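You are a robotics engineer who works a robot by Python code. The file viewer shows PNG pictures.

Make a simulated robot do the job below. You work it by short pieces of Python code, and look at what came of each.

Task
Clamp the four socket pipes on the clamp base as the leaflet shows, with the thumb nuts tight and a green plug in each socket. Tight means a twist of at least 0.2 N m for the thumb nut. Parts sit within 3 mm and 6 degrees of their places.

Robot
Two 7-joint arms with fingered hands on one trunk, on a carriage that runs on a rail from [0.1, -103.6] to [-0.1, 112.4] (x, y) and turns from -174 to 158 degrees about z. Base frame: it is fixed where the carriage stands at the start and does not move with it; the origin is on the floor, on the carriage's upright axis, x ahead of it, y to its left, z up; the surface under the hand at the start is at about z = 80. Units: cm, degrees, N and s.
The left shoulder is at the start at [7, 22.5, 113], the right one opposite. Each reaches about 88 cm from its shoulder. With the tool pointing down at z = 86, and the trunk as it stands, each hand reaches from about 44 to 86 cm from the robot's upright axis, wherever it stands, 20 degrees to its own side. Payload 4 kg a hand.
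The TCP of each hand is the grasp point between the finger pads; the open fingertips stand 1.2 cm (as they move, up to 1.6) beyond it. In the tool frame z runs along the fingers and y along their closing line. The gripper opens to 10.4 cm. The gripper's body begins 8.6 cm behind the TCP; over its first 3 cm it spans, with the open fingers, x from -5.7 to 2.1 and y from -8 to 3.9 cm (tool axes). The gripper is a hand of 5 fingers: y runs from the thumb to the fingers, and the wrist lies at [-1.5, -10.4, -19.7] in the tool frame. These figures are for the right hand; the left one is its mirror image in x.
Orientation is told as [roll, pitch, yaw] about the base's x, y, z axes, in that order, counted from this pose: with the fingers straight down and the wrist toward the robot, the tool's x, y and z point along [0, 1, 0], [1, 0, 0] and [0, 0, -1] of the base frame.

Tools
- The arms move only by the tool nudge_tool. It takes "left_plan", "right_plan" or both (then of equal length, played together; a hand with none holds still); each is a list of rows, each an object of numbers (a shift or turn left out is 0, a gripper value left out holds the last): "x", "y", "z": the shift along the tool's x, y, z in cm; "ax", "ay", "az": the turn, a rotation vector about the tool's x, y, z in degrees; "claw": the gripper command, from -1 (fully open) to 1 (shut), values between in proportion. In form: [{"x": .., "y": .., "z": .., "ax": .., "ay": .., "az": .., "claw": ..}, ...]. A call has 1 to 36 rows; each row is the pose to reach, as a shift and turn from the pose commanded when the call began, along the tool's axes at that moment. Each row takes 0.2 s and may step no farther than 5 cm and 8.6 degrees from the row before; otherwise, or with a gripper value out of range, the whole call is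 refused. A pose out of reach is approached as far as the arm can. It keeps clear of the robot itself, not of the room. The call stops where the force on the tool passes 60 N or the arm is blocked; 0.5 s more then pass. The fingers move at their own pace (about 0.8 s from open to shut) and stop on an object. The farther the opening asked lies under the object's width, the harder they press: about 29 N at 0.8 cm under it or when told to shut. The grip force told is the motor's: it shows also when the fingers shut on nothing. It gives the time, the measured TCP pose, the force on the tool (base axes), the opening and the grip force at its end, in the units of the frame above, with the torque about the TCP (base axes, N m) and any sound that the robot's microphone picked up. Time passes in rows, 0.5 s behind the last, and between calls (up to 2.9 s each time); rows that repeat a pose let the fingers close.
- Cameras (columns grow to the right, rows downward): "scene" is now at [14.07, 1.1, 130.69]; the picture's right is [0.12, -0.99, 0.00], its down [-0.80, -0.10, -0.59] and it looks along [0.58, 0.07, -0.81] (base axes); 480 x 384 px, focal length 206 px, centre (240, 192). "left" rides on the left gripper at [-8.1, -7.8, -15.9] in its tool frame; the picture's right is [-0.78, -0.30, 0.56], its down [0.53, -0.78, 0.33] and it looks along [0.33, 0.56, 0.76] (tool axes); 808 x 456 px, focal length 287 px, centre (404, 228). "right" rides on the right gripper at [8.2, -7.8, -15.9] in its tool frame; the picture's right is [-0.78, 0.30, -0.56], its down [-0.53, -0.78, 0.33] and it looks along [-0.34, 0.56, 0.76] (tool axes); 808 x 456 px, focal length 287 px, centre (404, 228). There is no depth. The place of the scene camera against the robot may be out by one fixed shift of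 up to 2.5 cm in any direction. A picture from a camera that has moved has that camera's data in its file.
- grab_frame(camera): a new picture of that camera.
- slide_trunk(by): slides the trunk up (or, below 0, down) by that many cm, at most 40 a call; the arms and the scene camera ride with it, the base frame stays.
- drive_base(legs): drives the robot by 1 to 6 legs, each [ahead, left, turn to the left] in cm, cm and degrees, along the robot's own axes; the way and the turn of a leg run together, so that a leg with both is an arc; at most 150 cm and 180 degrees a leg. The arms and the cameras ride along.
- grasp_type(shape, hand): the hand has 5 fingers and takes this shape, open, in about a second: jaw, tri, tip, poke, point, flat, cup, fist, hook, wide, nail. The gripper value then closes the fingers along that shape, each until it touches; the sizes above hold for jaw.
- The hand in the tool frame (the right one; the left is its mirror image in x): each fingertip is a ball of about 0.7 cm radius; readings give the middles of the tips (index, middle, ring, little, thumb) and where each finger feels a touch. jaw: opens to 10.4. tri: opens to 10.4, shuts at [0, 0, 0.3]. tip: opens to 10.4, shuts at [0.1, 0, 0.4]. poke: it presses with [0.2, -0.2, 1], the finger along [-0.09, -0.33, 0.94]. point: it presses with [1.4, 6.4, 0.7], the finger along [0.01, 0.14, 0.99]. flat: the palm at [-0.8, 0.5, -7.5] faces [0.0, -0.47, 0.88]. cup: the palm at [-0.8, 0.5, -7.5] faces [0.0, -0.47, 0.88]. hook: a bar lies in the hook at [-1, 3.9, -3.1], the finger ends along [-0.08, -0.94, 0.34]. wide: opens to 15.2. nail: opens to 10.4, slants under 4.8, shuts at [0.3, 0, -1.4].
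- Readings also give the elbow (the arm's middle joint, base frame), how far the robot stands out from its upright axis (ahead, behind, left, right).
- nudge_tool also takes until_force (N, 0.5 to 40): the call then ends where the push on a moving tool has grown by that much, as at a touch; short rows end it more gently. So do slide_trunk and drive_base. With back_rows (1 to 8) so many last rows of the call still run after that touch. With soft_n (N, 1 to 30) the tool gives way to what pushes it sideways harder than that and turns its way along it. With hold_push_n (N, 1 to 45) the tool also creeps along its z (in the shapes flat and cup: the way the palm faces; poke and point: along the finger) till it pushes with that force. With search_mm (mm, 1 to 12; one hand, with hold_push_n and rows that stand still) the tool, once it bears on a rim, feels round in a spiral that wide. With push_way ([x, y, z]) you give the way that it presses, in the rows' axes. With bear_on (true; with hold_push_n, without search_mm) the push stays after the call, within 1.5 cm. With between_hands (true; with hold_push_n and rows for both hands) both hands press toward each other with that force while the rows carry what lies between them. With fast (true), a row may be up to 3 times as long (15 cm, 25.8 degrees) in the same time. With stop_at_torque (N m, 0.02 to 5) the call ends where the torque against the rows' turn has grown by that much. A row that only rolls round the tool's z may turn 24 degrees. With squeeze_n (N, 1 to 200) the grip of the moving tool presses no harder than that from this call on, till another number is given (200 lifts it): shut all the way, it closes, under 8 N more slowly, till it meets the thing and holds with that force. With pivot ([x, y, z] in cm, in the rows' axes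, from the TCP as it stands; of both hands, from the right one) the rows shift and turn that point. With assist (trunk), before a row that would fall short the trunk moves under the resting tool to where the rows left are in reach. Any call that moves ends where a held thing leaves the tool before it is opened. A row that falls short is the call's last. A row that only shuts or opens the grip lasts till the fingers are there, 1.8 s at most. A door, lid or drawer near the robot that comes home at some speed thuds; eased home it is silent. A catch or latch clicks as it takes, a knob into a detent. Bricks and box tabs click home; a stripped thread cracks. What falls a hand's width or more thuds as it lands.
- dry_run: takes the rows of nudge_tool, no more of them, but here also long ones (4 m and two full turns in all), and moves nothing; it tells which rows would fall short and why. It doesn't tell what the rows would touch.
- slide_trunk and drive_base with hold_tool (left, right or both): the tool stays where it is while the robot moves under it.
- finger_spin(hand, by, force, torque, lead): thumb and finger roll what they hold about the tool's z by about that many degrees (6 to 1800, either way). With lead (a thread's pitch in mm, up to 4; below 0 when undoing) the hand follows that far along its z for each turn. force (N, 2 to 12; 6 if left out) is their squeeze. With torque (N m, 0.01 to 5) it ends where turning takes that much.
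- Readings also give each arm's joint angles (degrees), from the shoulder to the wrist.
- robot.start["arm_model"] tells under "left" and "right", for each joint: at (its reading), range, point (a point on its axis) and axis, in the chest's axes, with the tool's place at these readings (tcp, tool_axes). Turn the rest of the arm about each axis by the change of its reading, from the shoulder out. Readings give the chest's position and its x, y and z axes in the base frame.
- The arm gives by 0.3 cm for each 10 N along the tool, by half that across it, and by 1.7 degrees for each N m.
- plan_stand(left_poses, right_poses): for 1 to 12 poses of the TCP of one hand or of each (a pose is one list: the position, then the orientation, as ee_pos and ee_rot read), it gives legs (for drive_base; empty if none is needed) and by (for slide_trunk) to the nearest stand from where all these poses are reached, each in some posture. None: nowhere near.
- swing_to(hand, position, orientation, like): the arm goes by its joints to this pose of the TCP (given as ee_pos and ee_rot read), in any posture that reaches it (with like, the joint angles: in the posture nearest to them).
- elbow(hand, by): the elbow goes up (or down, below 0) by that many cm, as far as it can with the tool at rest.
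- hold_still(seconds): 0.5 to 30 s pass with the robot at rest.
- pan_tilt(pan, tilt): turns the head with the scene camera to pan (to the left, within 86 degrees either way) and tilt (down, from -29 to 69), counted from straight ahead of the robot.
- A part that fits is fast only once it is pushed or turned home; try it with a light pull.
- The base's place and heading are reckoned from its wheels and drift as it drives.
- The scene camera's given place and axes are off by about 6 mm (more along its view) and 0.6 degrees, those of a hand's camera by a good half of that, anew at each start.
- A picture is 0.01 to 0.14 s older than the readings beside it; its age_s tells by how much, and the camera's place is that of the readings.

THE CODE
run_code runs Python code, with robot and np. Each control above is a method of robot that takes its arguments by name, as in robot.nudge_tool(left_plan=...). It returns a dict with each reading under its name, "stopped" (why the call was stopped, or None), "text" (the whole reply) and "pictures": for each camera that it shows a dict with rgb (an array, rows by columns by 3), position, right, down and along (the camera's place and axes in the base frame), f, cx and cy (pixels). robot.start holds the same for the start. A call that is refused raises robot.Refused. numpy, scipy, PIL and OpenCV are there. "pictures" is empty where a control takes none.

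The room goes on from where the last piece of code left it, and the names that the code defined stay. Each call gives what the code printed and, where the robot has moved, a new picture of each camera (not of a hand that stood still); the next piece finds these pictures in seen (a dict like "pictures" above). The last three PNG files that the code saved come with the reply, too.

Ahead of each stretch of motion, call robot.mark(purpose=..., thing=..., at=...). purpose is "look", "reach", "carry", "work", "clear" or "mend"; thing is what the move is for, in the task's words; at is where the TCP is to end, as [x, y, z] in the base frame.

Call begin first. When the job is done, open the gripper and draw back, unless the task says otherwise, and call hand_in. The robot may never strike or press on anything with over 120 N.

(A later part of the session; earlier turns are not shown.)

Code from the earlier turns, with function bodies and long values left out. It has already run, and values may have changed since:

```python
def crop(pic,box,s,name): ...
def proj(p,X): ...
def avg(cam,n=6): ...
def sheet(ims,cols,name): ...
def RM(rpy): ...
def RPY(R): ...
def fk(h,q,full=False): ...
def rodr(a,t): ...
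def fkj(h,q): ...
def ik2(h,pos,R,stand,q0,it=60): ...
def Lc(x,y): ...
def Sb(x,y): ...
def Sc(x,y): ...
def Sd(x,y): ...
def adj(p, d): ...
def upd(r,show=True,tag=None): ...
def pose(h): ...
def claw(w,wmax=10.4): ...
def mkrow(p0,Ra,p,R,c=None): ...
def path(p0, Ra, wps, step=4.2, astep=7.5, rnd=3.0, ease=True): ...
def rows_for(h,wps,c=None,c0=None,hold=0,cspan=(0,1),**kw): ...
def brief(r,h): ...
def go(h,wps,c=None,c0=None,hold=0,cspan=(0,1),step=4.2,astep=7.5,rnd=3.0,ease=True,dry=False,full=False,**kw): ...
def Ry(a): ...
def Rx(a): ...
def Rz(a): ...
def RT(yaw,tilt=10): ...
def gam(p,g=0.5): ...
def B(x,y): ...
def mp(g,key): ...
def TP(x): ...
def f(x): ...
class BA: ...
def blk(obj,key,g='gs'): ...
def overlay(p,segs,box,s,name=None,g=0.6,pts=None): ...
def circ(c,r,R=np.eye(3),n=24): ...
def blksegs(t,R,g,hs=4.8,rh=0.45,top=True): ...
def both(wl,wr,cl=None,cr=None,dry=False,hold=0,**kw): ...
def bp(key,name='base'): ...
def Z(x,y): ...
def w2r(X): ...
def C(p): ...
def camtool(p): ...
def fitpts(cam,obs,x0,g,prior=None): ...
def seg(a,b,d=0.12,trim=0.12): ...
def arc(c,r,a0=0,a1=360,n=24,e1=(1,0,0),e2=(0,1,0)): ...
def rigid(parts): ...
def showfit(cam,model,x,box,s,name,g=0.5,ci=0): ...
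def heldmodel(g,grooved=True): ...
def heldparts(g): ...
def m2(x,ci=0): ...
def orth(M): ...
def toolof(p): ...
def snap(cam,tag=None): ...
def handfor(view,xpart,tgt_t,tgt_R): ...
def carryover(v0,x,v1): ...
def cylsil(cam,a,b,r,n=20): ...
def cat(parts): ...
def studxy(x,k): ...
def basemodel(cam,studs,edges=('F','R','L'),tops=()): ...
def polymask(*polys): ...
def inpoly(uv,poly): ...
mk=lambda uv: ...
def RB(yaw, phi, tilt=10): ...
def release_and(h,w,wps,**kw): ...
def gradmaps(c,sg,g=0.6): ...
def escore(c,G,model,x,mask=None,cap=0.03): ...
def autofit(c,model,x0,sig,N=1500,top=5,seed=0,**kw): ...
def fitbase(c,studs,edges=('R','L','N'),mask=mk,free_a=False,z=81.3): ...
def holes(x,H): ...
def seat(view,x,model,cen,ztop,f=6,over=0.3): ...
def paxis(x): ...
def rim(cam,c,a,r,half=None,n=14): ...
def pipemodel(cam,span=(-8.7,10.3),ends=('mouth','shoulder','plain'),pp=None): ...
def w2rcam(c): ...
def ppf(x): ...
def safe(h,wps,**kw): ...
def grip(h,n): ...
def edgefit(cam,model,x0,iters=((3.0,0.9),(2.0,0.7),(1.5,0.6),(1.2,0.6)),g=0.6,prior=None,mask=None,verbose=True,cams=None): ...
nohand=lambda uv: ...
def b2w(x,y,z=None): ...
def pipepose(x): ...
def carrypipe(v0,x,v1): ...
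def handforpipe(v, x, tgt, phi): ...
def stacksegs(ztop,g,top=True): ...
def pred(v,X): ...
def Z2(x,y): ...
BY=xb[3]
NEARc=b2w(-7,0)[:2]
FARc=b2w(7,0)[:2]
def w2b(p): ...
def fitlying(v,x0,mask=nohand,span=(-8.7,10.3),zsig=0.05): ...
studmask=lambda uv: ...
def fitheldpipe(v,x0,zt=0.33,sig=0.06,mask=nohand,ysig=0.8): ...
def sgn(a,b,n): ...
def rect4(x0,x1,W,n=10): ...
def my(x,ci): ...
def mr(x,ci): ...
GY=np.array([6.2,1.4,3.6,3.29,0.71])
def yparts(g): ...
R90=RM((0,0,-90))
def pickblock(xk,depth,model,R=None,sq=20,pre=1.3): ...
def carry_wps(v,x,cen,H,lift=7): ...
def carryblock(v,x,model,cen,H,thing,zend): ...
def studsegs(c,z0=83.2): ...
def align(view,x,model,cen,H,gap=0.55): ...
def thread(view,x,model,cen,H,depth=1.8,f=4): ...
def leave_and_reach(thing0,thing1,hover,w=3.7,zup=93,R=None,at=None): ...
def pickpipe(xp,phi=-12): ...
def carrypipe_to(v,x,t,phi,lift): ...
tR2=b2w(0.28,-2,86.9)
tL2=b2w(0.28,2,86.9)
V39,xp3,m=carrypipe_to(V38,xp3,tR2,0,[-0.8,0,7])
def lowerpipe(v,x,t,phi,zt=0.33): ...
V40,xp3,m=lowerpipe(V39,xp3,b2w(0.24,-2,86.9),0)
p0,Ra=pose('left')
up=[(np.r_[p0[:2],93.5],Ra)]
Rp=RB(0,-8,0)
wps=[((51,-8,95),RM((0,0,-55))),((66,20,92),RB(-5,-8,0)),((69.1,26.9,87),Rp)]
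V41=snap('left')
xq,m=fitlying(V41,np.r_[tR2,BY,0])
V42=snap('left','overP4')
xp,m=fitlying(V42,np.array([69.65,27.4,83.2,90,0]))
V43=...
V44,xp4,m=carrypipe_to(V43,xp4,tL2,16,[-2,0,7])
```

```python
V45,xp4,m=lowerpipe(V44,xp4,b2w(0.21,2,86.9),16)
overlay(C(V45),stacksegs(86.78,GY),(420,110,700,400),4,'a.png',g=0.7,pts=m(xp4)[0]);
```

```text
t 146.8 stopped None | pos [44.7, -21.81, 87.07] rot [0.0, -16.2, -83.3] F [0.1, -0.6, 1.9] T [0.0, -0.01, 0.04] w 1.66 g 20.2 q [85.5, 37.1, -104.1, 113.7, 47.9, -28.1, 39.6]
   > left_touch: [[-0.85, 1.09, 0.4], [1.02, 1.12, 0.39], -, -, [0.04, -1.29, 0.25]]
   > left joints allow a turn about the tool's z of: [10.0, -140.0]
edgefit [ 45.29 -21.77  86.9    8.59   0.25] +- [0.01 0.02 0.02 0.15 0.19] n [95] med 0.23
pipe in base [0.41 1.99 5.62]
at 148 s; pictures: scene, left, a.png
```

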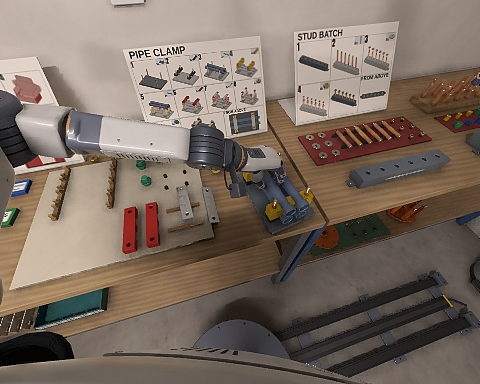

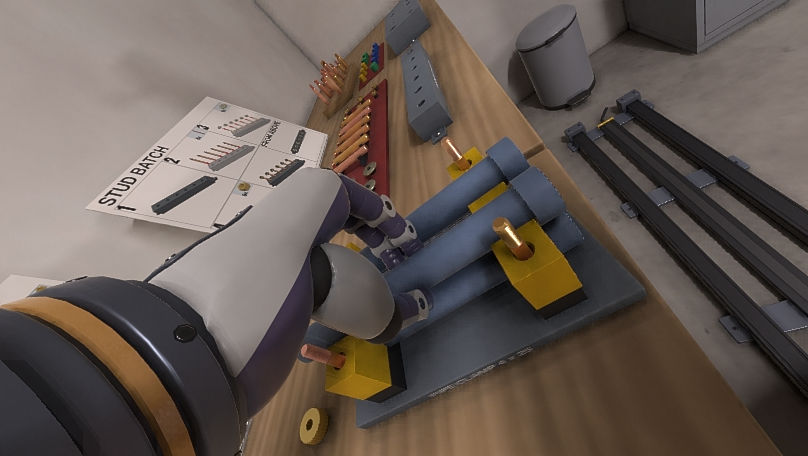

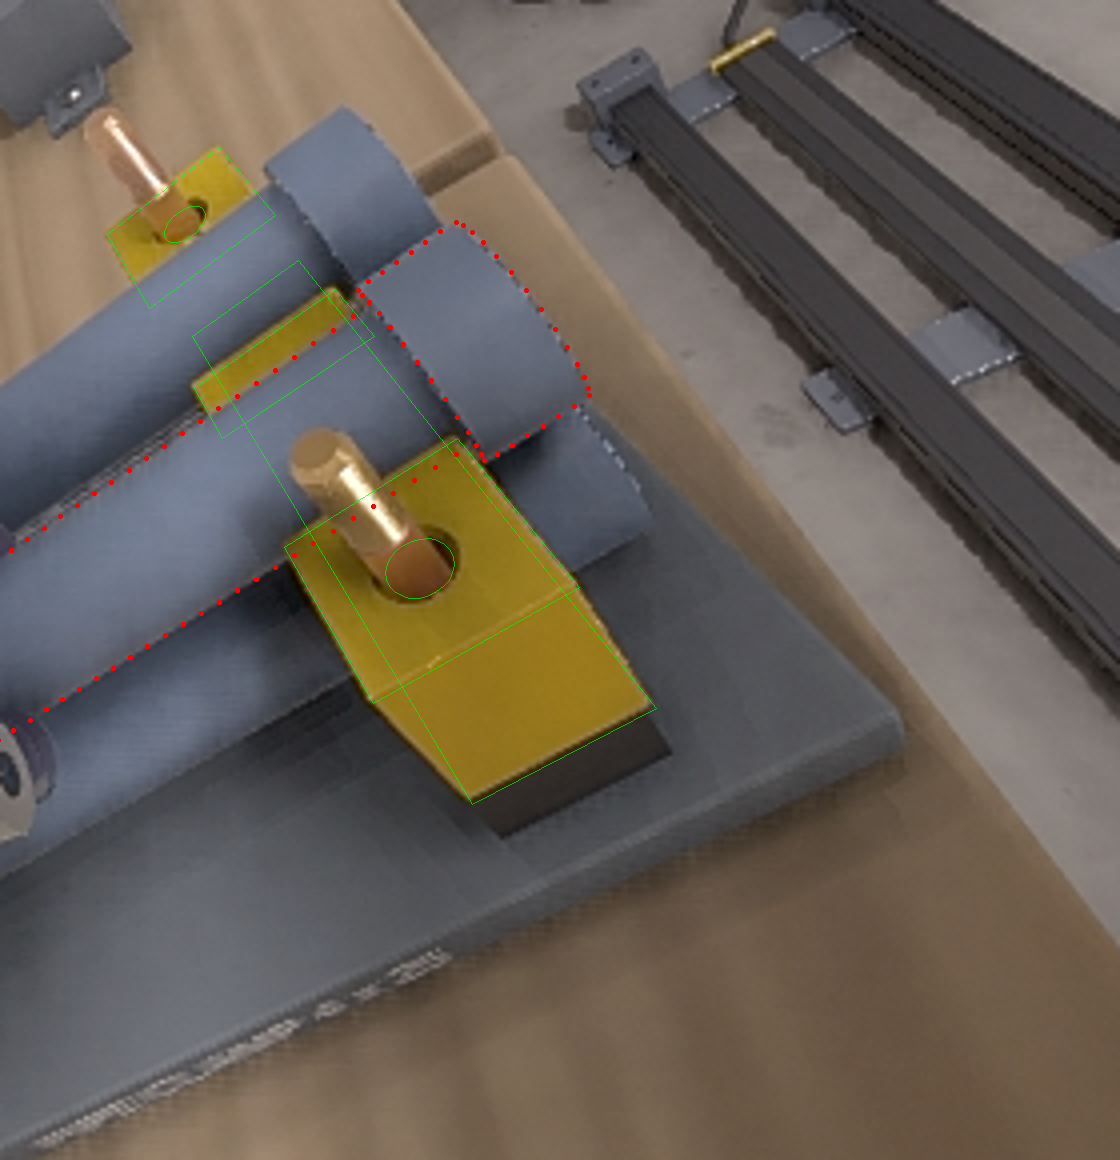

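```python
p0,Ra=pose('left')
r=go('left',[(p0+Rz(BY)@[-0.15,0,0.08],Ra)],step=0.2,ease=False)
V46=snap('left');xp4,m=fitheldpipe(V46,carrypipe(V45,xp4,V46));print('pipe in base',w2b(xp4).round(2))
overlay(C(V46),stacksegs(86.78,GY),(460,130,620,290),6,'a.png',g=0.7,pts=m(xp4)[0]);
```

```text
t 152.0 stopped None | pos [44.65, -21.8, 87.09] rot [0.2, -16.1, -83.1] F [0.4, 0.1, 2.7] T [0.03, 0.0, 0.08] w 1.57 g 20.1 q [85.4, 37.1, -103.9, 113.9, 47.6, -28.4, 39.9]
   > left_touch: [[-0.87, 1.14, 0.39], [0.91, 1.13, 0.37], -, -, [0.17, -1.33, 0.29]]
   > left joints allow a turn about the tool's z of: [10.0, -140.0]
edgefit [ 45.16 -21.8   86.82   8.     0.16] +- [0.01 0.02 0.03 0.15 0.19] n [90] med 0.19
pipe in base [0.28 1.98 5.54]
at 152 s; pictures: scene, a.png
```

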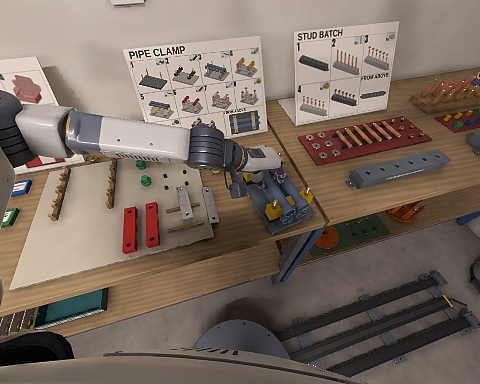

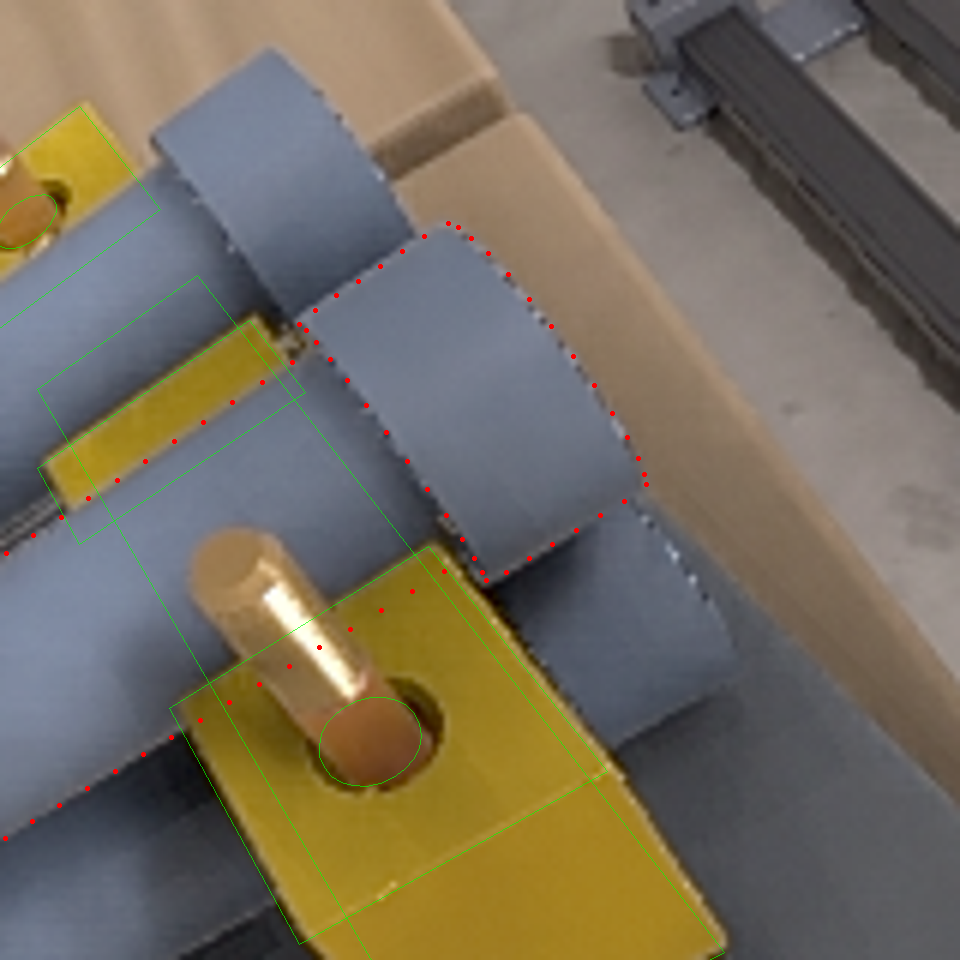

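```python
GR=np.array([6.2,1.4,1.75,3.29,0.71])
def rparts(g):
    Lh,Wh,H,go_,gi=g[:5]
    return [sgn((-Lh,-Wh,0),(-1.9,-Wh,0),32),sgn((-Lh,-Wh,0),(-Lh,-Wh,-H),10),sgn((-Lh,-Wh,-H),(-Lh,Wh,-H),20),sgn((-Lh,Wh,-H),(-go_,Wh,-H),22),sgn((-Lh,-Wh,0),(-Lh,Wh,0),20),sgn((-Lh,Wh,0),(-1.0,Wh,0),36),sgn((-Lh,Wh,0),(-Lh,Wh,-H),10),
            sgn((-0.9,-Wh,0),(1.2,-Wh,0),10),arc((-2,Wh,-H-0.1),1.28,15,120,14,(-1,0,0),(0,0,1))]
mR=rigid(rparts(GR))
p0,Ra=pose('left')
up=[(p0-Ra@[0,0,2.5],Ra),(p0+[0,1.0,7],Ra)]
wps=[((46,-4,94),RB(-87,-6,0)),((44.2,9.5,90),R90),((44.2,10.65,85.5),R90)]
safe('left',up+wps)
robot.mark(purpose='clear',thing='socket pipe',at=list(up[-1][0]))
r=release_and('left',2.9,up,step=2.5)
V47=snap('left','afterP4')
for t in(tL2,tR2):
    xq,m=fitlying(V47,np.r_[t,BY,0]);print('pipe in base',w2b(xq).round(2))
i1=showfit(C(V47),m,xq,(380,130,640,380),3,None,g=0.6)
robot.mark(purpose='reach',thing='red cap',at=[44.2,10.65,82.4])
r=go('left',wps,c=claw(3.7),hold=1)
V48=snap('left','overR2')
xr2=edgefit(C(V48),lambda x:rigid(rparts(np.r_[6.2,1.4,x[6],3.29,.71]))(x[:6]),[44.2,10.65,82.6,0,0,0,1.75],mask=nohand,prior=lambda x:np.r_[(x[2]-x[6]-80.82)/0.05,x[3:5]/0.1])
i2=showfit(C(V48),mR,xr2[:6],(350,150,610,400),3,None,g=0.8);sheet([i1,i2],2,'a.png')
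```

```text
t 154.2 stopped None | pos [44.56, -20.84, 93.85] rot [0.1, -16.1, -83.2] F [-0.5, 0.0, -0.2] T [-0.03, -0.03, 0.0] w 2.98 g 0.1 q [96.6, 39.6, -104.7, 118.2, 60.3, -29.9, 36.7]
   > left joints allow a turn about the tool's z of: [10.0, -140.0]
edgefit [ 45.27 -21.91  87.02   8.62   0.07] +- [0.01 0.02 0.03 0.12 0.15] n [122] med 0.19
pipe in base [0.37 1.86 5.74]
edgefit [ 45.87 -25.87  86.91   8.76   0.08] +- [0.01 0.04 0.04 0.2  0.19] n [104] med 0.2
pipe in base [ 0.38 -2.15  5.63]
t 156.9 stopped None | pos [44.22, 10.67, 85.49] rot [-0.3, 0.3, -90.2] F [0.3, -0.8, -0.1] T [-0.02, 0.01, 0.0] w 3.58 g 0.1 q [98.3, 88.7, -116.4, 129.1, 100.5, -44.2, -37.0]
   > left joints allow a turn about the tool's z of: [180.0, -40.0]
edgefit [44.17 10.66 82.49  0.04  0.01 -0.01  1.7 ] +- [0.01 0.02 0.04 0.1  0.1  0.14 0.02] n [159] med 0.08
at 157 s; pictures: scene, left, a.png
```

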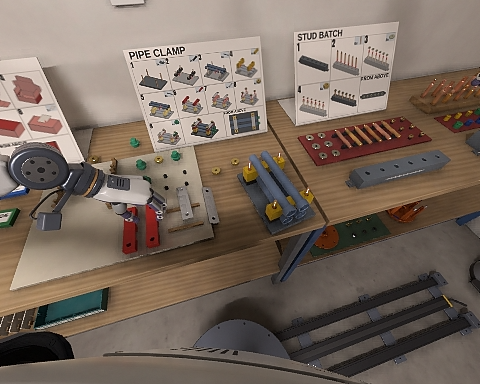

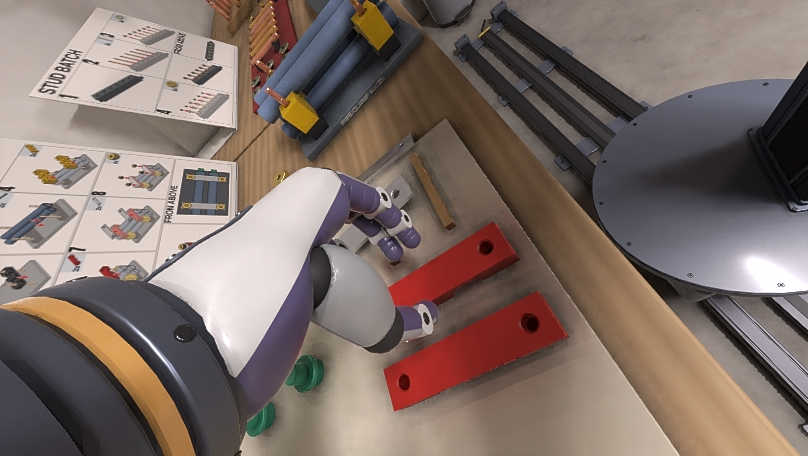

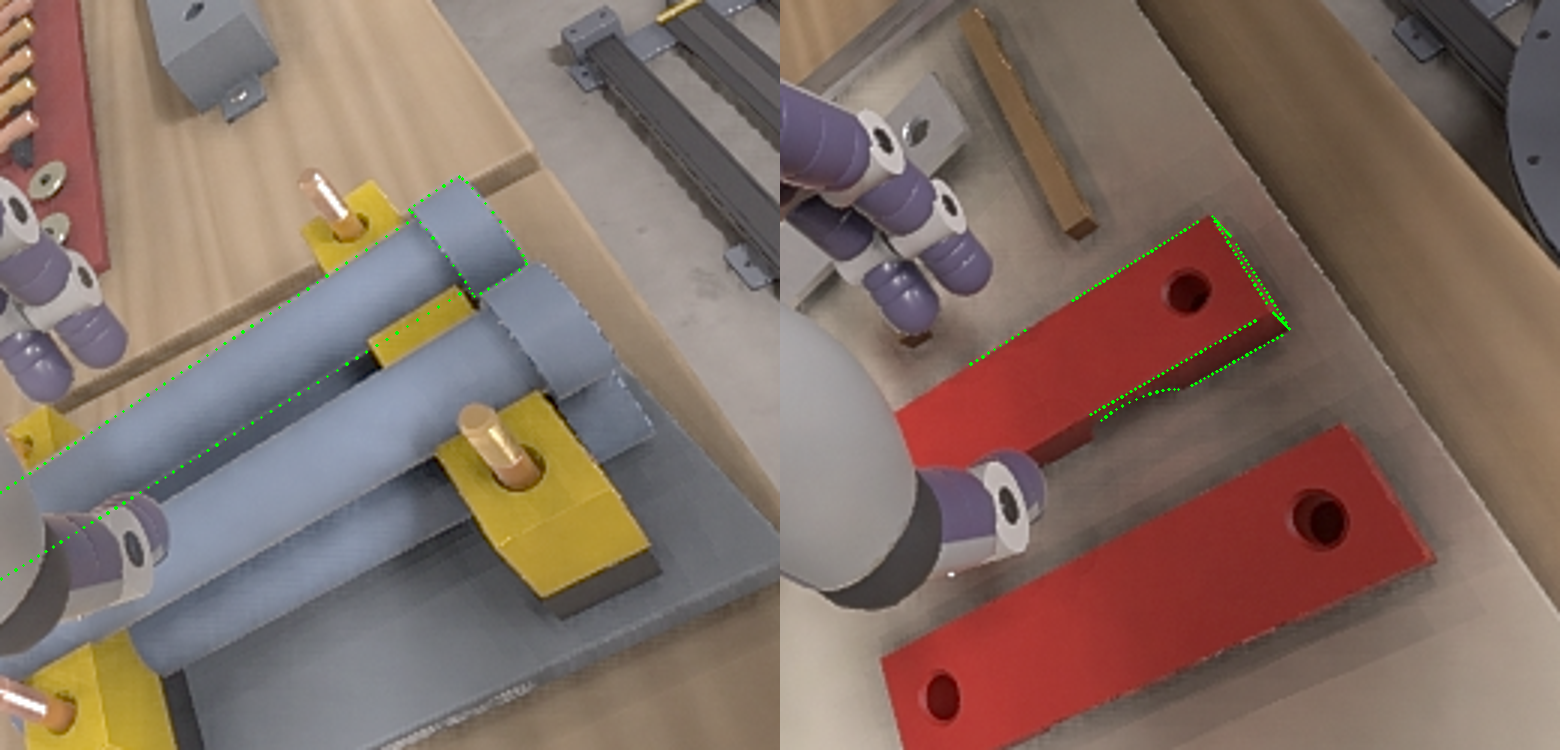

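```python
GR[2]=1.7;mR=rigid(rparts(GR))
V49,xr2=pickblock(xr2[:6],0.17,mR)
if V49 is not None:
    i1=showfit(C(V49),mR,xr2,(370,170,550,340),4,None,g=0.8)
    V50,x=carryblock(V49,xr2,mR,FARc,1.7,'red cap',88.7)
    i2=overlay(C(V50),studsegs(C(V50),86.8),(370,170,550,340),4,None,g=0.8,pts=mR(x)[0]);sheet([i1,i2],2,'a.png')
```

```text
t 157.4 stopped None | pos [44.29, 10.46, 83.76] rot [0.0, 0.1, -90.2] F [0.6, 0.0, -0.2] T [-0.02, 0.01, 0.02] w 3.58 g 0.1 q [95.9, 87.4, -117.8, 128.4, 98.4, -40.6, -37.1]
   > left joints allow a turn about the tool's z of: [190.0, -50.0]
t 158.5 stopped None | pos [44.13, 10.57, 82.36] rot [0.2, 0.1, -89.9] F [-0.3, -0.2, 0.4] T [-0.01, -0.05, 0.01] w 3.58 g 0.0 q [93.9, 86.9, -118.7, 127.8, 96.8, -38.0, -37.1]
   > left joints allow a turn about the tool's z of: [190.0, -50.0]
t 159.7 stopped None | pos [44.13, 10.62, 82.35] rot [0.2, 0.1, -89.8] F [0.5, 0.5, -0.3] T [-0.03, 0.01, 0.0] w 2.35 g 19.9 q [93.9, 87.0, -118.7, 127.8, 96.7, -38.0, -37.1]
   > left_mean force: [-0.32, -0.03, 0.38]
   > left_touch: [[-0.77, 1.39, 0.41], [0.88, 1.28, 0.4], -, -, [0.01, -1.48, 0.31]]
   > left joints allow a turn about the tool's z of: [190.0, -50.0]
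tips [[-0.81, 1.74, 0.4], [0.94, 1.72, 0.36], [2.57, -0.7, -5.87], [3.56, -0.84, -6.36], [0.02, -2.06, 0.29]]
scores [np.float64(0.975), np.float64(0.975), np.float64(0.975)]
edgefit [44.32 10.61 82.53  0.42  0.73  0.62] +- [0.01 0.02 0.04 0.27 0.27 0.16] n [170] med 0.08
t 163.6 stopped None | pos [51.84, -22.91, 92.35] rot [1.4, -0.2, 7.8] F [-0.6, 0.3, 0.5] T [0.03, 0.01, -0.02] w 2.13 g 19.7 q [100.5, 7.7, -104.9, 91.5, 66.7, -93.0, 114.9]
   > left_touch: [[-0.78, 1.33, 0.36], [0.92, 1.26, 0.37], -, -, [0.09, -1.46, 0.27]]
   > left joints allow a turn about the tool's z of: [210.0, -100.0]
scores [np.float64(0.934), np.float64(0.934), np.float64(0.934)]
edgefit [ 51.76 -22.76  92.6   -0.75  -0.53  97.58] +- [0.02 0.01 0.05 0.3  0.31 0.2 ] n [161] med 0.08
holes [array([ 51.15, -17.99,  90.94]), array([ 52.41, -27.5 ,  90.86])] studs [array([ 51.39, -18.02]), array([ 52.81, -27.51])]
at 164 s; pictures: scene, left, a.png
```

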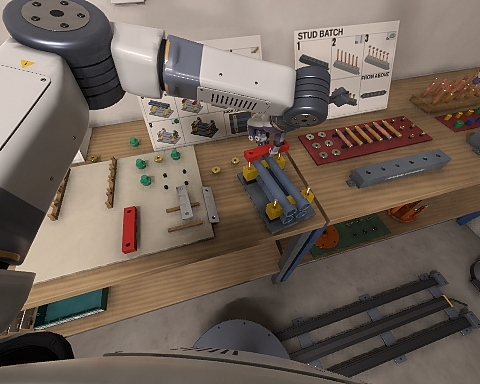

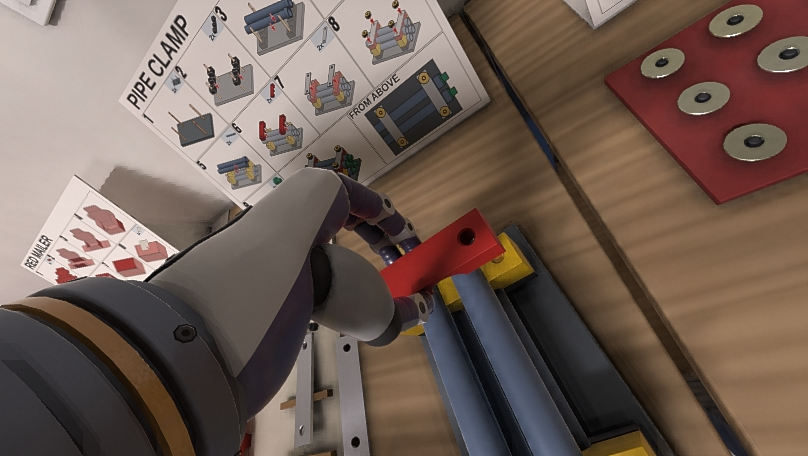

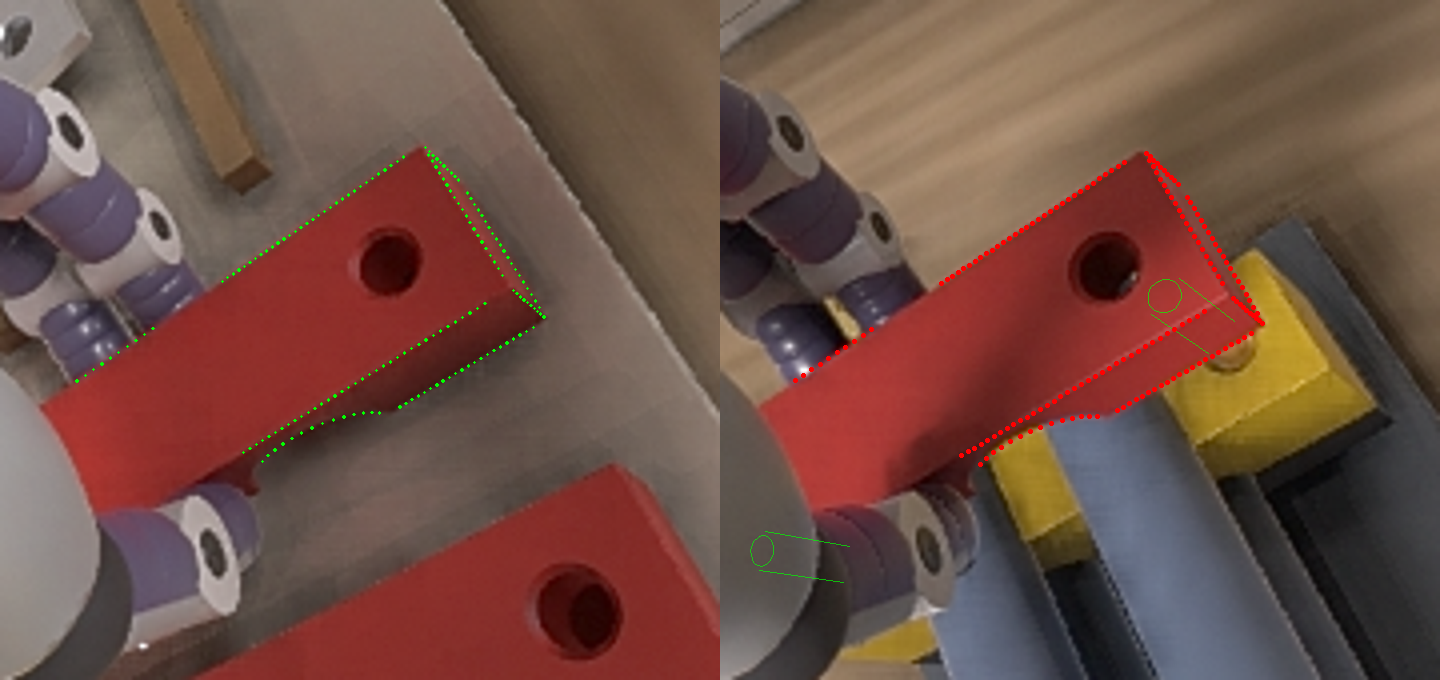

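```python
v,x=align(V50,x,mR,FARc,1.7)
v,x,r=thread(v,x,mR,FARc,1.7,depth=2.9,f=4)
showfit(C(v),mR,x,(370,170,580,360),5,'a.png',g=0.8);
```

```text
t 164.2 stopped None | pos [52.2, -22.81, 91.74] rot [0.4, 0.2, 8.9] F [-0.5, 0.0, 0.0] T [-0.01, -0.02, 0.01] w 2.13 g 20.1 q [100.0, 7.9, -105.7, 91.3, 66.4, -91.7, 116.3]
   > left_touch: [[-0.81, 1.27, 0.4], [0.91, 1.33, 0.4], -, -, [0.11, -1.46, 0.3]]
   > left joints allow a turn about the tool's z of: [210.0, -100.0]
edgefit [ 52.15 -22.84  91.94  -0.52   0.43  98.53] +- [0.03 0.01 0.05 0.3  0.32 0.2 ] n [161] med 0.17
holes [array([ 51.46, -18.1 ,  90.21]), array([ 52.88, -27.6 ,  90.28])]
t 166.4 stopped stopped in row 8 (left hand): the force on the tool changed by as much as was asked; the commanded pose now lies on the row's line, as far along as the tool got | pos [52.15, -22.78, 89.01] rot [1.3, 0.9, 9.0] F [1.3, -1.2, -0.4] T [-0.03, -0.03, 0.02] w 2.12 g 20.1 q [97.2, 7.4, -106.8, 90.1, 64.8, -90.7, 116.4]
   > left_touch: [[-0.79, 1.31, 0.44], [0.89, 1.35, 0.44], -, -, [0.11, -1.49, 0.28]]
   > left joints allow a turn about the tool's z of: [210.0, -100.0]
   > stopped in row 8 (left hand): the force on the tool changed by as much as was asked; the commanded pose now lies on the row's line, as far along as the tool got
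edgefit [ 52.11 -22.73  89.34   0.31  -0.84  98.31] +- [0.02 0.01 0.04 0.27 0.31 0.18] n [168] med 0.16
holes [array([ 51.41, -17.96,  87.71]), array([ 52.8 , -27.46,  87.57])]
at 166 s; pictures: scene, left, a.png
```

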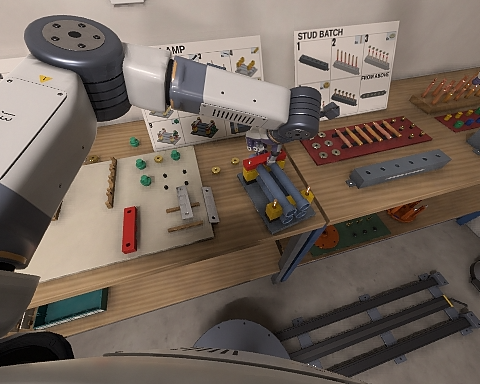

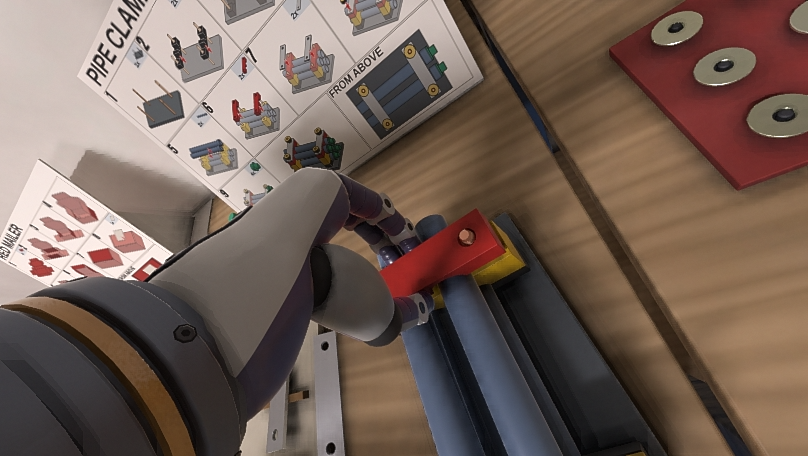

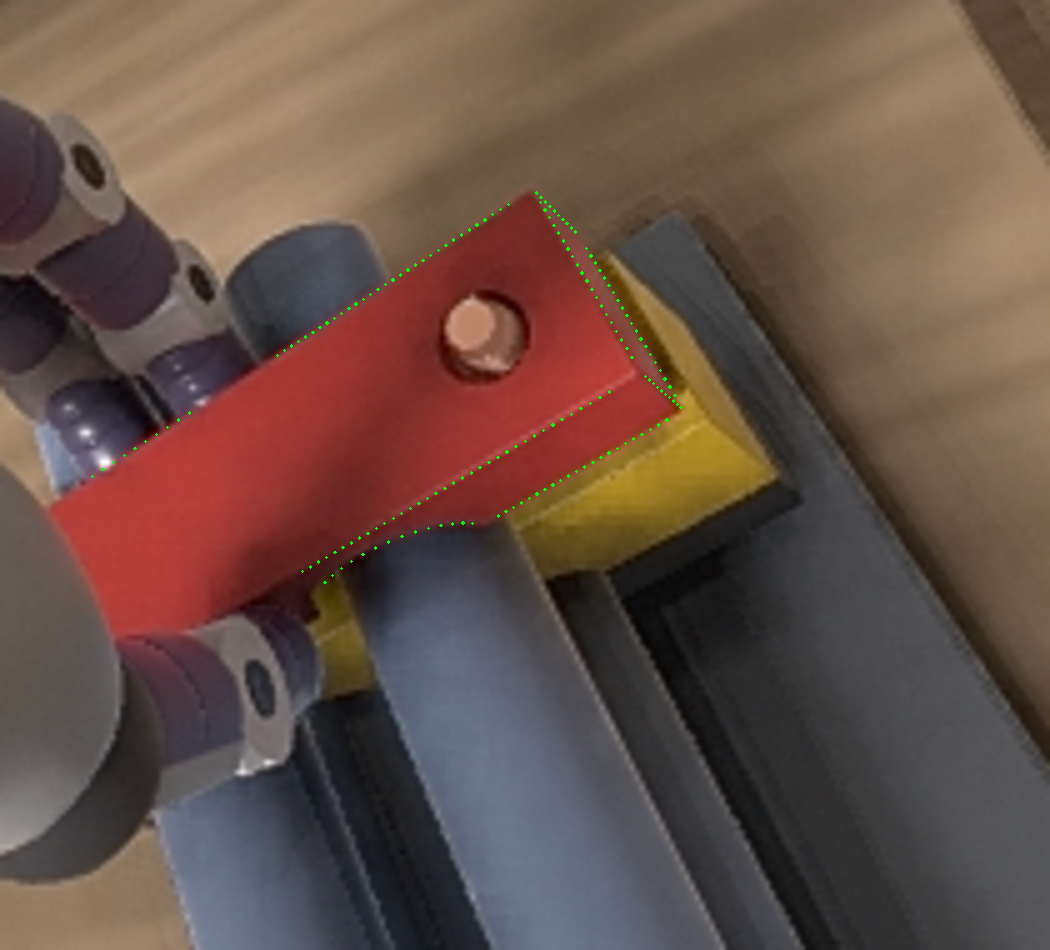

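```python
def release_and(h,w,wps,lift0=0,**kw):
    p0,Ra=pose(h)
    rows=[mkrow(p0,Ra,p0+[0,0,lift0],Ra,claw(w))]+rows_for(h,wps,c=claw(w),**kw)
    if lift0: rows=[mkrow(p0,Ra,p0+[0,0,lift0],Ra)]+rows
    r=upd(robot.nudge_tool(**{h+'_plan':rows}),show=False);brief(r,h);return r
p0,Ra=pose('left');up=[(np.r_[p0[:2],93],Ra)]
robot.mark(purpose='clear',thing='red cap',at=list(up[-1][0]))
release_and('left',3.6,up,lift0=0.12,step=2.5)
V51=snap('left');c=C(V51)
x=edgefit(c,mR,np.r_[FARc,88.68,0,0,BY+90],mask=nohand)
showfit(c,mR,x,(370,170,620,400),4.5,'a.png',g=0.8);
```

```text
t 168.2 stopped None | pos [52.08, -22.81, 92.99] rot [1.3, 0.9, 9.0] F [0.4, 0.5, -0.3] T [-0.01, -0.01, 0.02] w 3.58 g 0.1 q [100.3, 8.2, -103.5, 90.8, 67.5, -93.7, 114.2]
   > left joints allow a turn about the tool's z of: [200.0, -100.0]
edgefit [ 52.11 -22.99  88.82  -0.53  -4.01 100.05] +- [0.02 0.01 0.06 0.34 0.42 0.2 ] n [170] med 0.17
at 168 s; pictures: scene, left, a.png
```

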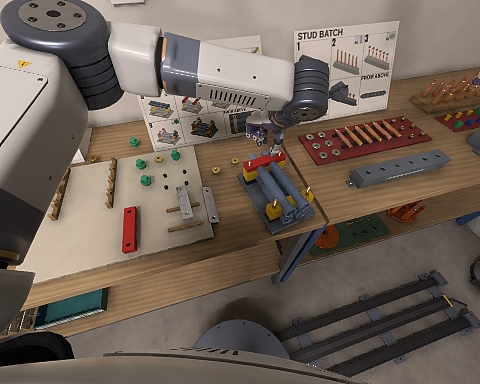

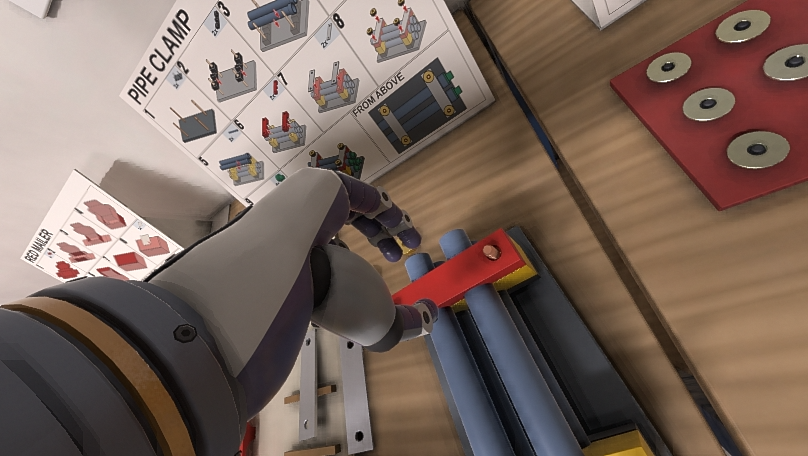

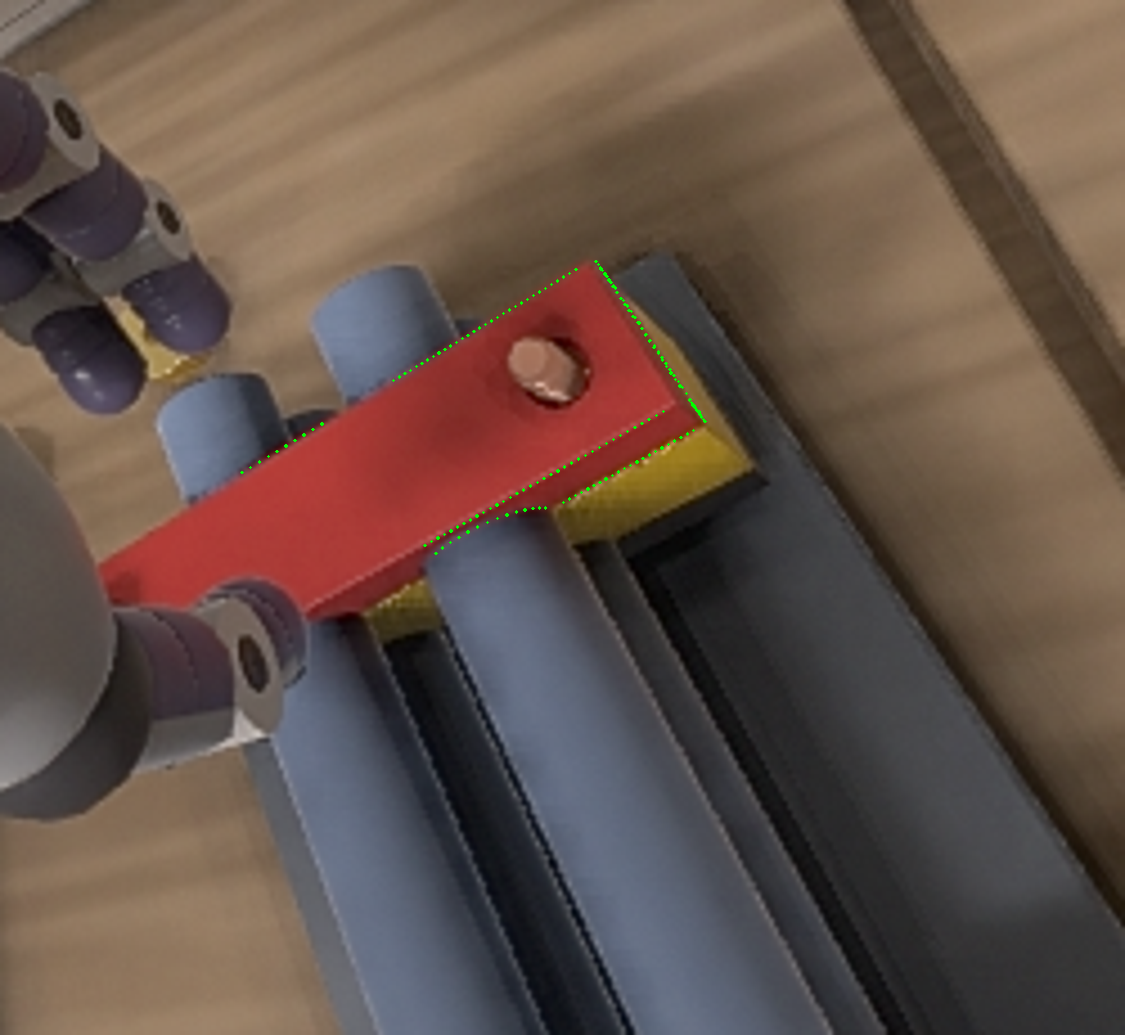

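```python
hover=(44.2,16.15,85.3)
wps=[((51,-12,94),RT(-10,0)),((51,7,93),RT(-58,0)),(np.array(hover)+[0.5,-1,3],R90),(hover,R90)]
safe('left',wps)
robot.mark(purpose='reach',thing='red cap',at=[44.2,16.15,82.35])
go('left',wps,hold=1)
V52=snap('left');c=C(V52)
u=proj(c,np.r_[FARc+[-0.7,4.8],87.5]);print(u)
box=(int(u[0]-50),int(u[1]-60),int(u[0]+50),int(u[1]+40))
i1=overlay(c,blksegs(np.r_[FARc,88.68],Rz(BY+90),GR,top=False),box,8,None,g=0.7)
Sv=snap('scene');i2=crop(Sv,(230,140,330,240),8,'b.png')
sheet([i1,i2],2,'a.png')
```

```text
t 171.8 stopped None | pos [44.07, 16.3, 85.04] rot [0.1, -0.3, -90.0] F [-0.1, -0.2, -0.4] T [0.03, 0.01, 0.0] w 3.58 g 0.1 q [101.3, 99.1, -117.9, 127.5, 106.5, -50.2, -50.0]
   > left joints allow a turn about the tool's z of: [180.0, -50.0]
[280.08542037  79.95271121]
at 172 s; pictures: scene, left, b.png, a.png
```

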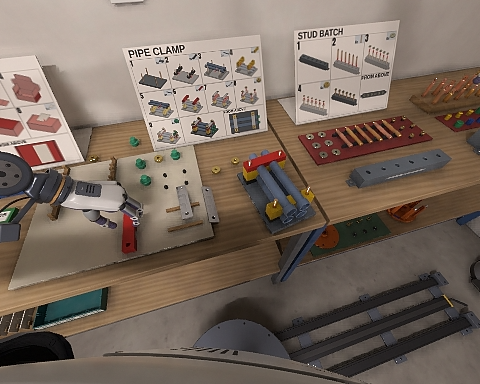

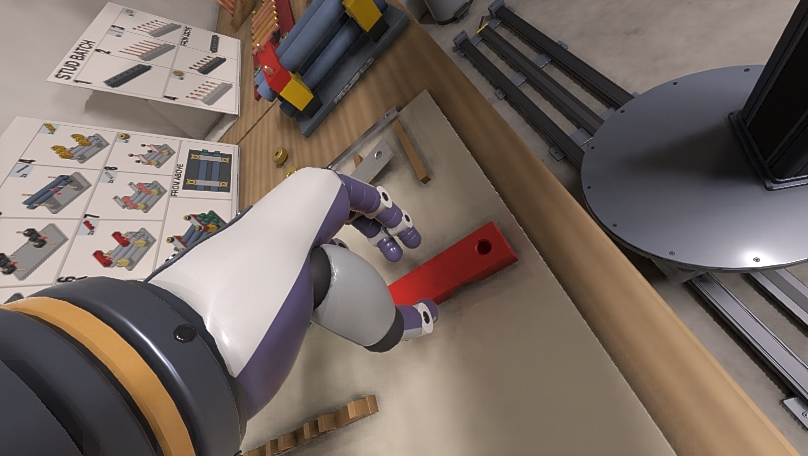

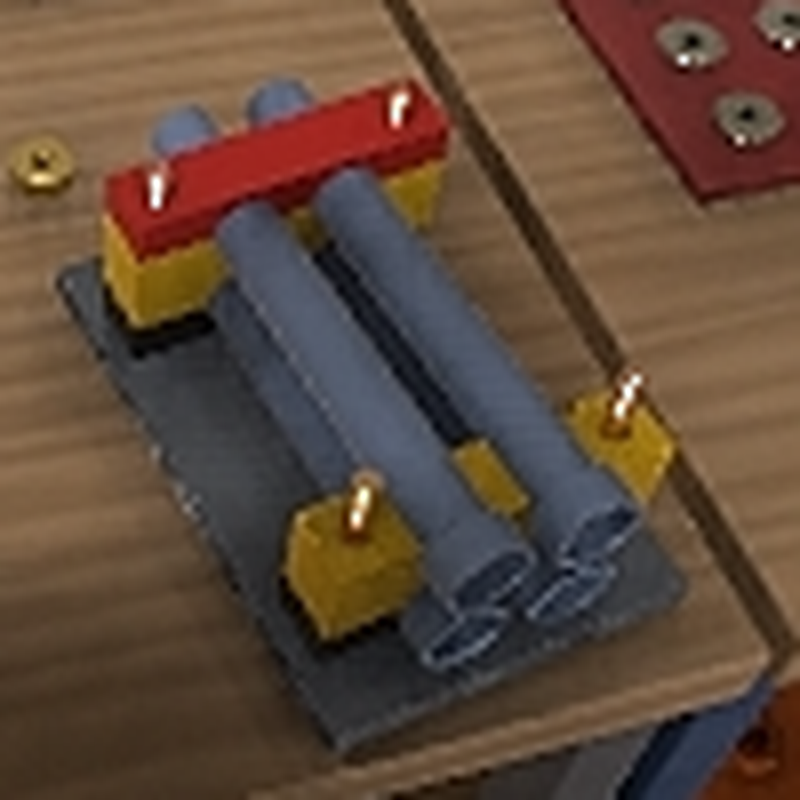

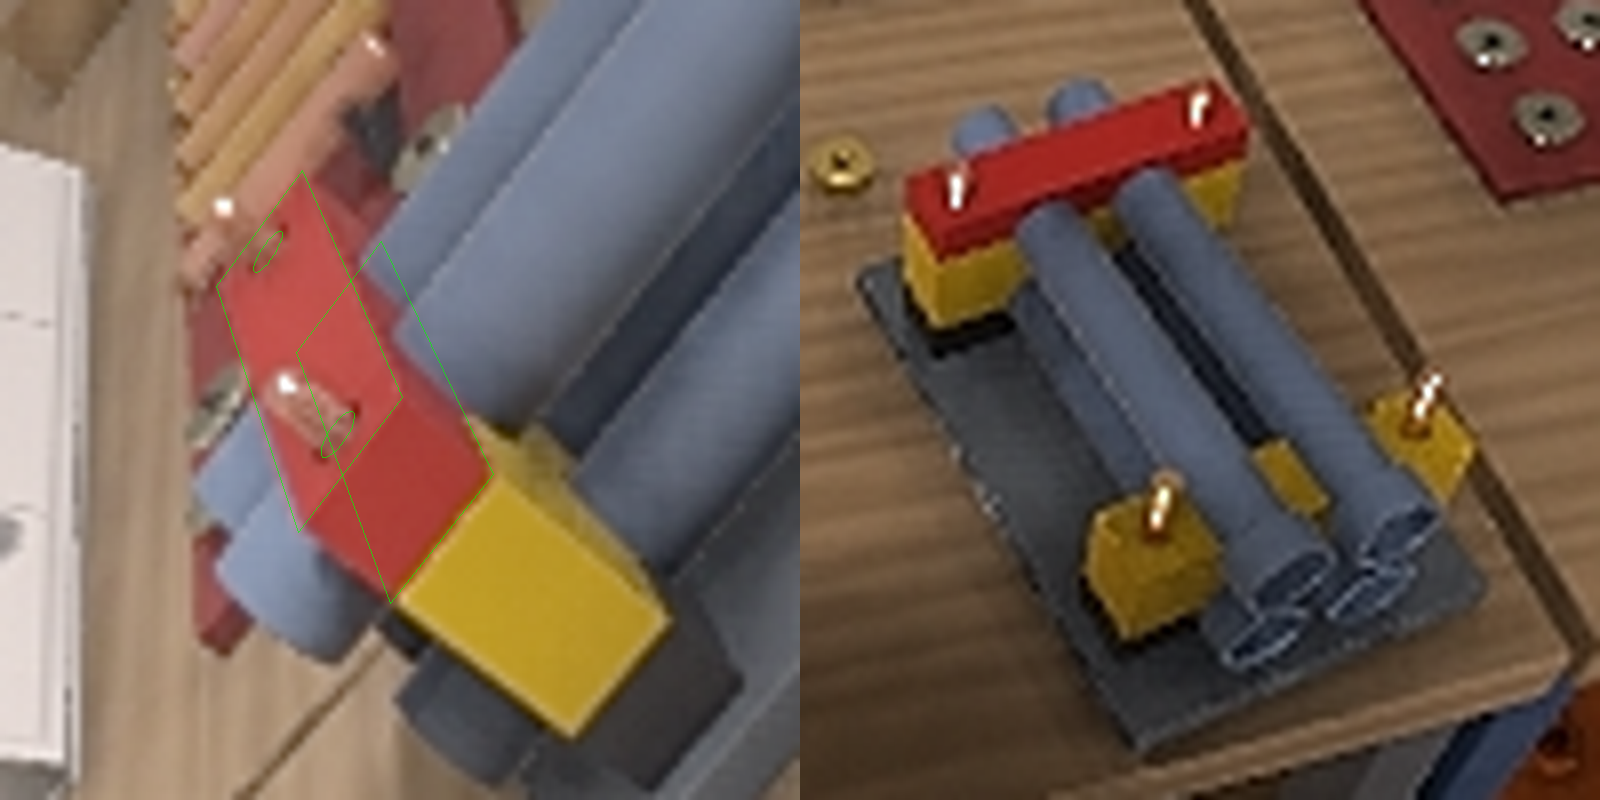

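```python
xr1=edgefit(C(V52),mR,[44.2,16.15,82.5,0,0,0],mask=nohand,prior=lambda x:np.r_[(x[2]-82.5)/0.05,x[3:5]/0.1])
V53,xr1=pickblock(xr1,0.13,mR)
if V53 is not None:
    V54,x=carryblock(V53,xr1,mR,NEARc,1.7,'red cap',88.7)
    v,x=align(V54,x,mR,NEARc+[0.03,0],1.7)
    overlay(C(v),studsegs(C(v),86.8)+stacksegs(86.78,GY),(370,100,620,380),4,'a.png',g=0.8,pts=mR(x)[0])
```

```text
edgefit [44.18 16.04 82.55  0.01  0.04 -0.13] +- [0.01 0.02 0.04 0.1  0.1  0.13] n [169] med 0.07
t 172.4 stopped None | pos [44.38, 15.98, 83.73] rot [-0.4, 0.3, -90.5] F [0.2, -0.1, -0.2] T [0.05, -0.01, 0.02] w 3.58 g 0.0 q [99.8, 97.0, -119.3, 126.4, 105.7, -48.0, -50.3]
   > left joints allow a turn about the tool's z of: [180.0, -50.0]
t 173.4 stopped None | pos [44.13, 15.98, 82.38] rot [0.0, -0.3, -89.9] F [-0.1, 0.1, 0.6] T [0.0, -0.03, -0.02] w 3.58 g 0.0 q [98.2, 97.0, -120.8, 126.1, 105.2, -44.8, -51.7]
   > left joints allow a turn about the tool's z of: [180.0, -50.0]
t 174.6 stopped None | pos [44.14, 15.98, 82.38] rot [0.1, -0.3, -89.9] F [0.7, -0.7, 0.2] T [0.01, 0.0, 0.01] w 2.32 g 20.3 q [98.3, 97.1, -120.8, 126.1, 105.2, -44.8, -51.7]
   > left_mean force: [0.03, 0.21, -0.21]
   > left_touch: [[-0.78, 1.33, 0.46], [0.94, 1.29, 0.39], -, -, [-0.02, -1.5, 0.28]]
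   > left joints allow a turn about the tool's z of: [180.0, -50.0]
tips [[-0.87, 1.82, 0.37], [0.92, 1.61, 0.44], [2.48, -0.64, -5.79], [3.54, -0.83, -6.33], [0.03, -2.01, 0.31]]
scores [np.float64(0.933), np.float64(0.933), np.float64(0.933)]
edgefit [44.15 16.   82.62  0.42  0.55  0.33] +- [0.01 0.02 0.04 0.29 0.28 0.17] n [172] med 0.08
t 178.9 stopped None | pos [38.28, -25.1, 92.26] rot [0.8, -1.0, 8.1] F [-0.4, -0.2, -1.3] T [-0.03, 0.02, 0.03] w 1.94 g 19.6 q [95.7, -3.3, -98.3, 101.0, 67.1, -107.6, 132.3]
   > left_touch: [[-0.99, 1.17, 0.32], [0.89, 1.21, 0.44], -, -, [0.17, -1.49, 0.31]]
   > left joints allow a turn about the tool's z of: [280.0, -50.0]
scores [np.float64(0.953), np.float64(0.944), np.float64(0.938)]
edgefit [ 38.3  -24.78  92.55   1.62  -0.85  95.79] +- [0.02 0.01 0.05 0.3  0.27 0.17] n [168] med 0.16
holes [array([ 37.77, -19.98,  90.93]), array([ 38.73, -29.53,  90.78])] studs [array([ 37.54, -20.09]), array([ 38.97, -29.59])]
t 179.6 stopped None | pos [38.4, -25.12, 91.63] rot [0.0, -2.5, 10.9] F [1.2, 0.8, 0.6] T [0.0, 0.01, 0.0] w 1.95 g 20.3 q [94.9, -4.6, -99.2, 100.3, 66.4, -109.0, 135.8]
   > left_touch: [[-0.94, 1.34, 0.39], [0.86, 1.29, 0.44], -, -, [0.05, -1.51, 0.27]]
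   > left joints allow a turn about the tool's z of: [280.0, -50.0]
edgefit [ 38.27 -24.94  92.04   0.34  -0.27 100.3 ] +- [0.02 0.01 0.04 0.29 0.26 0.16] n [167] med 0.15
holes [array([ 37.4 , -20.21,  90.37]), array([ 39.11, -29.65,  90.32])]
at 180 s; pictures: scene, left, a.png
```

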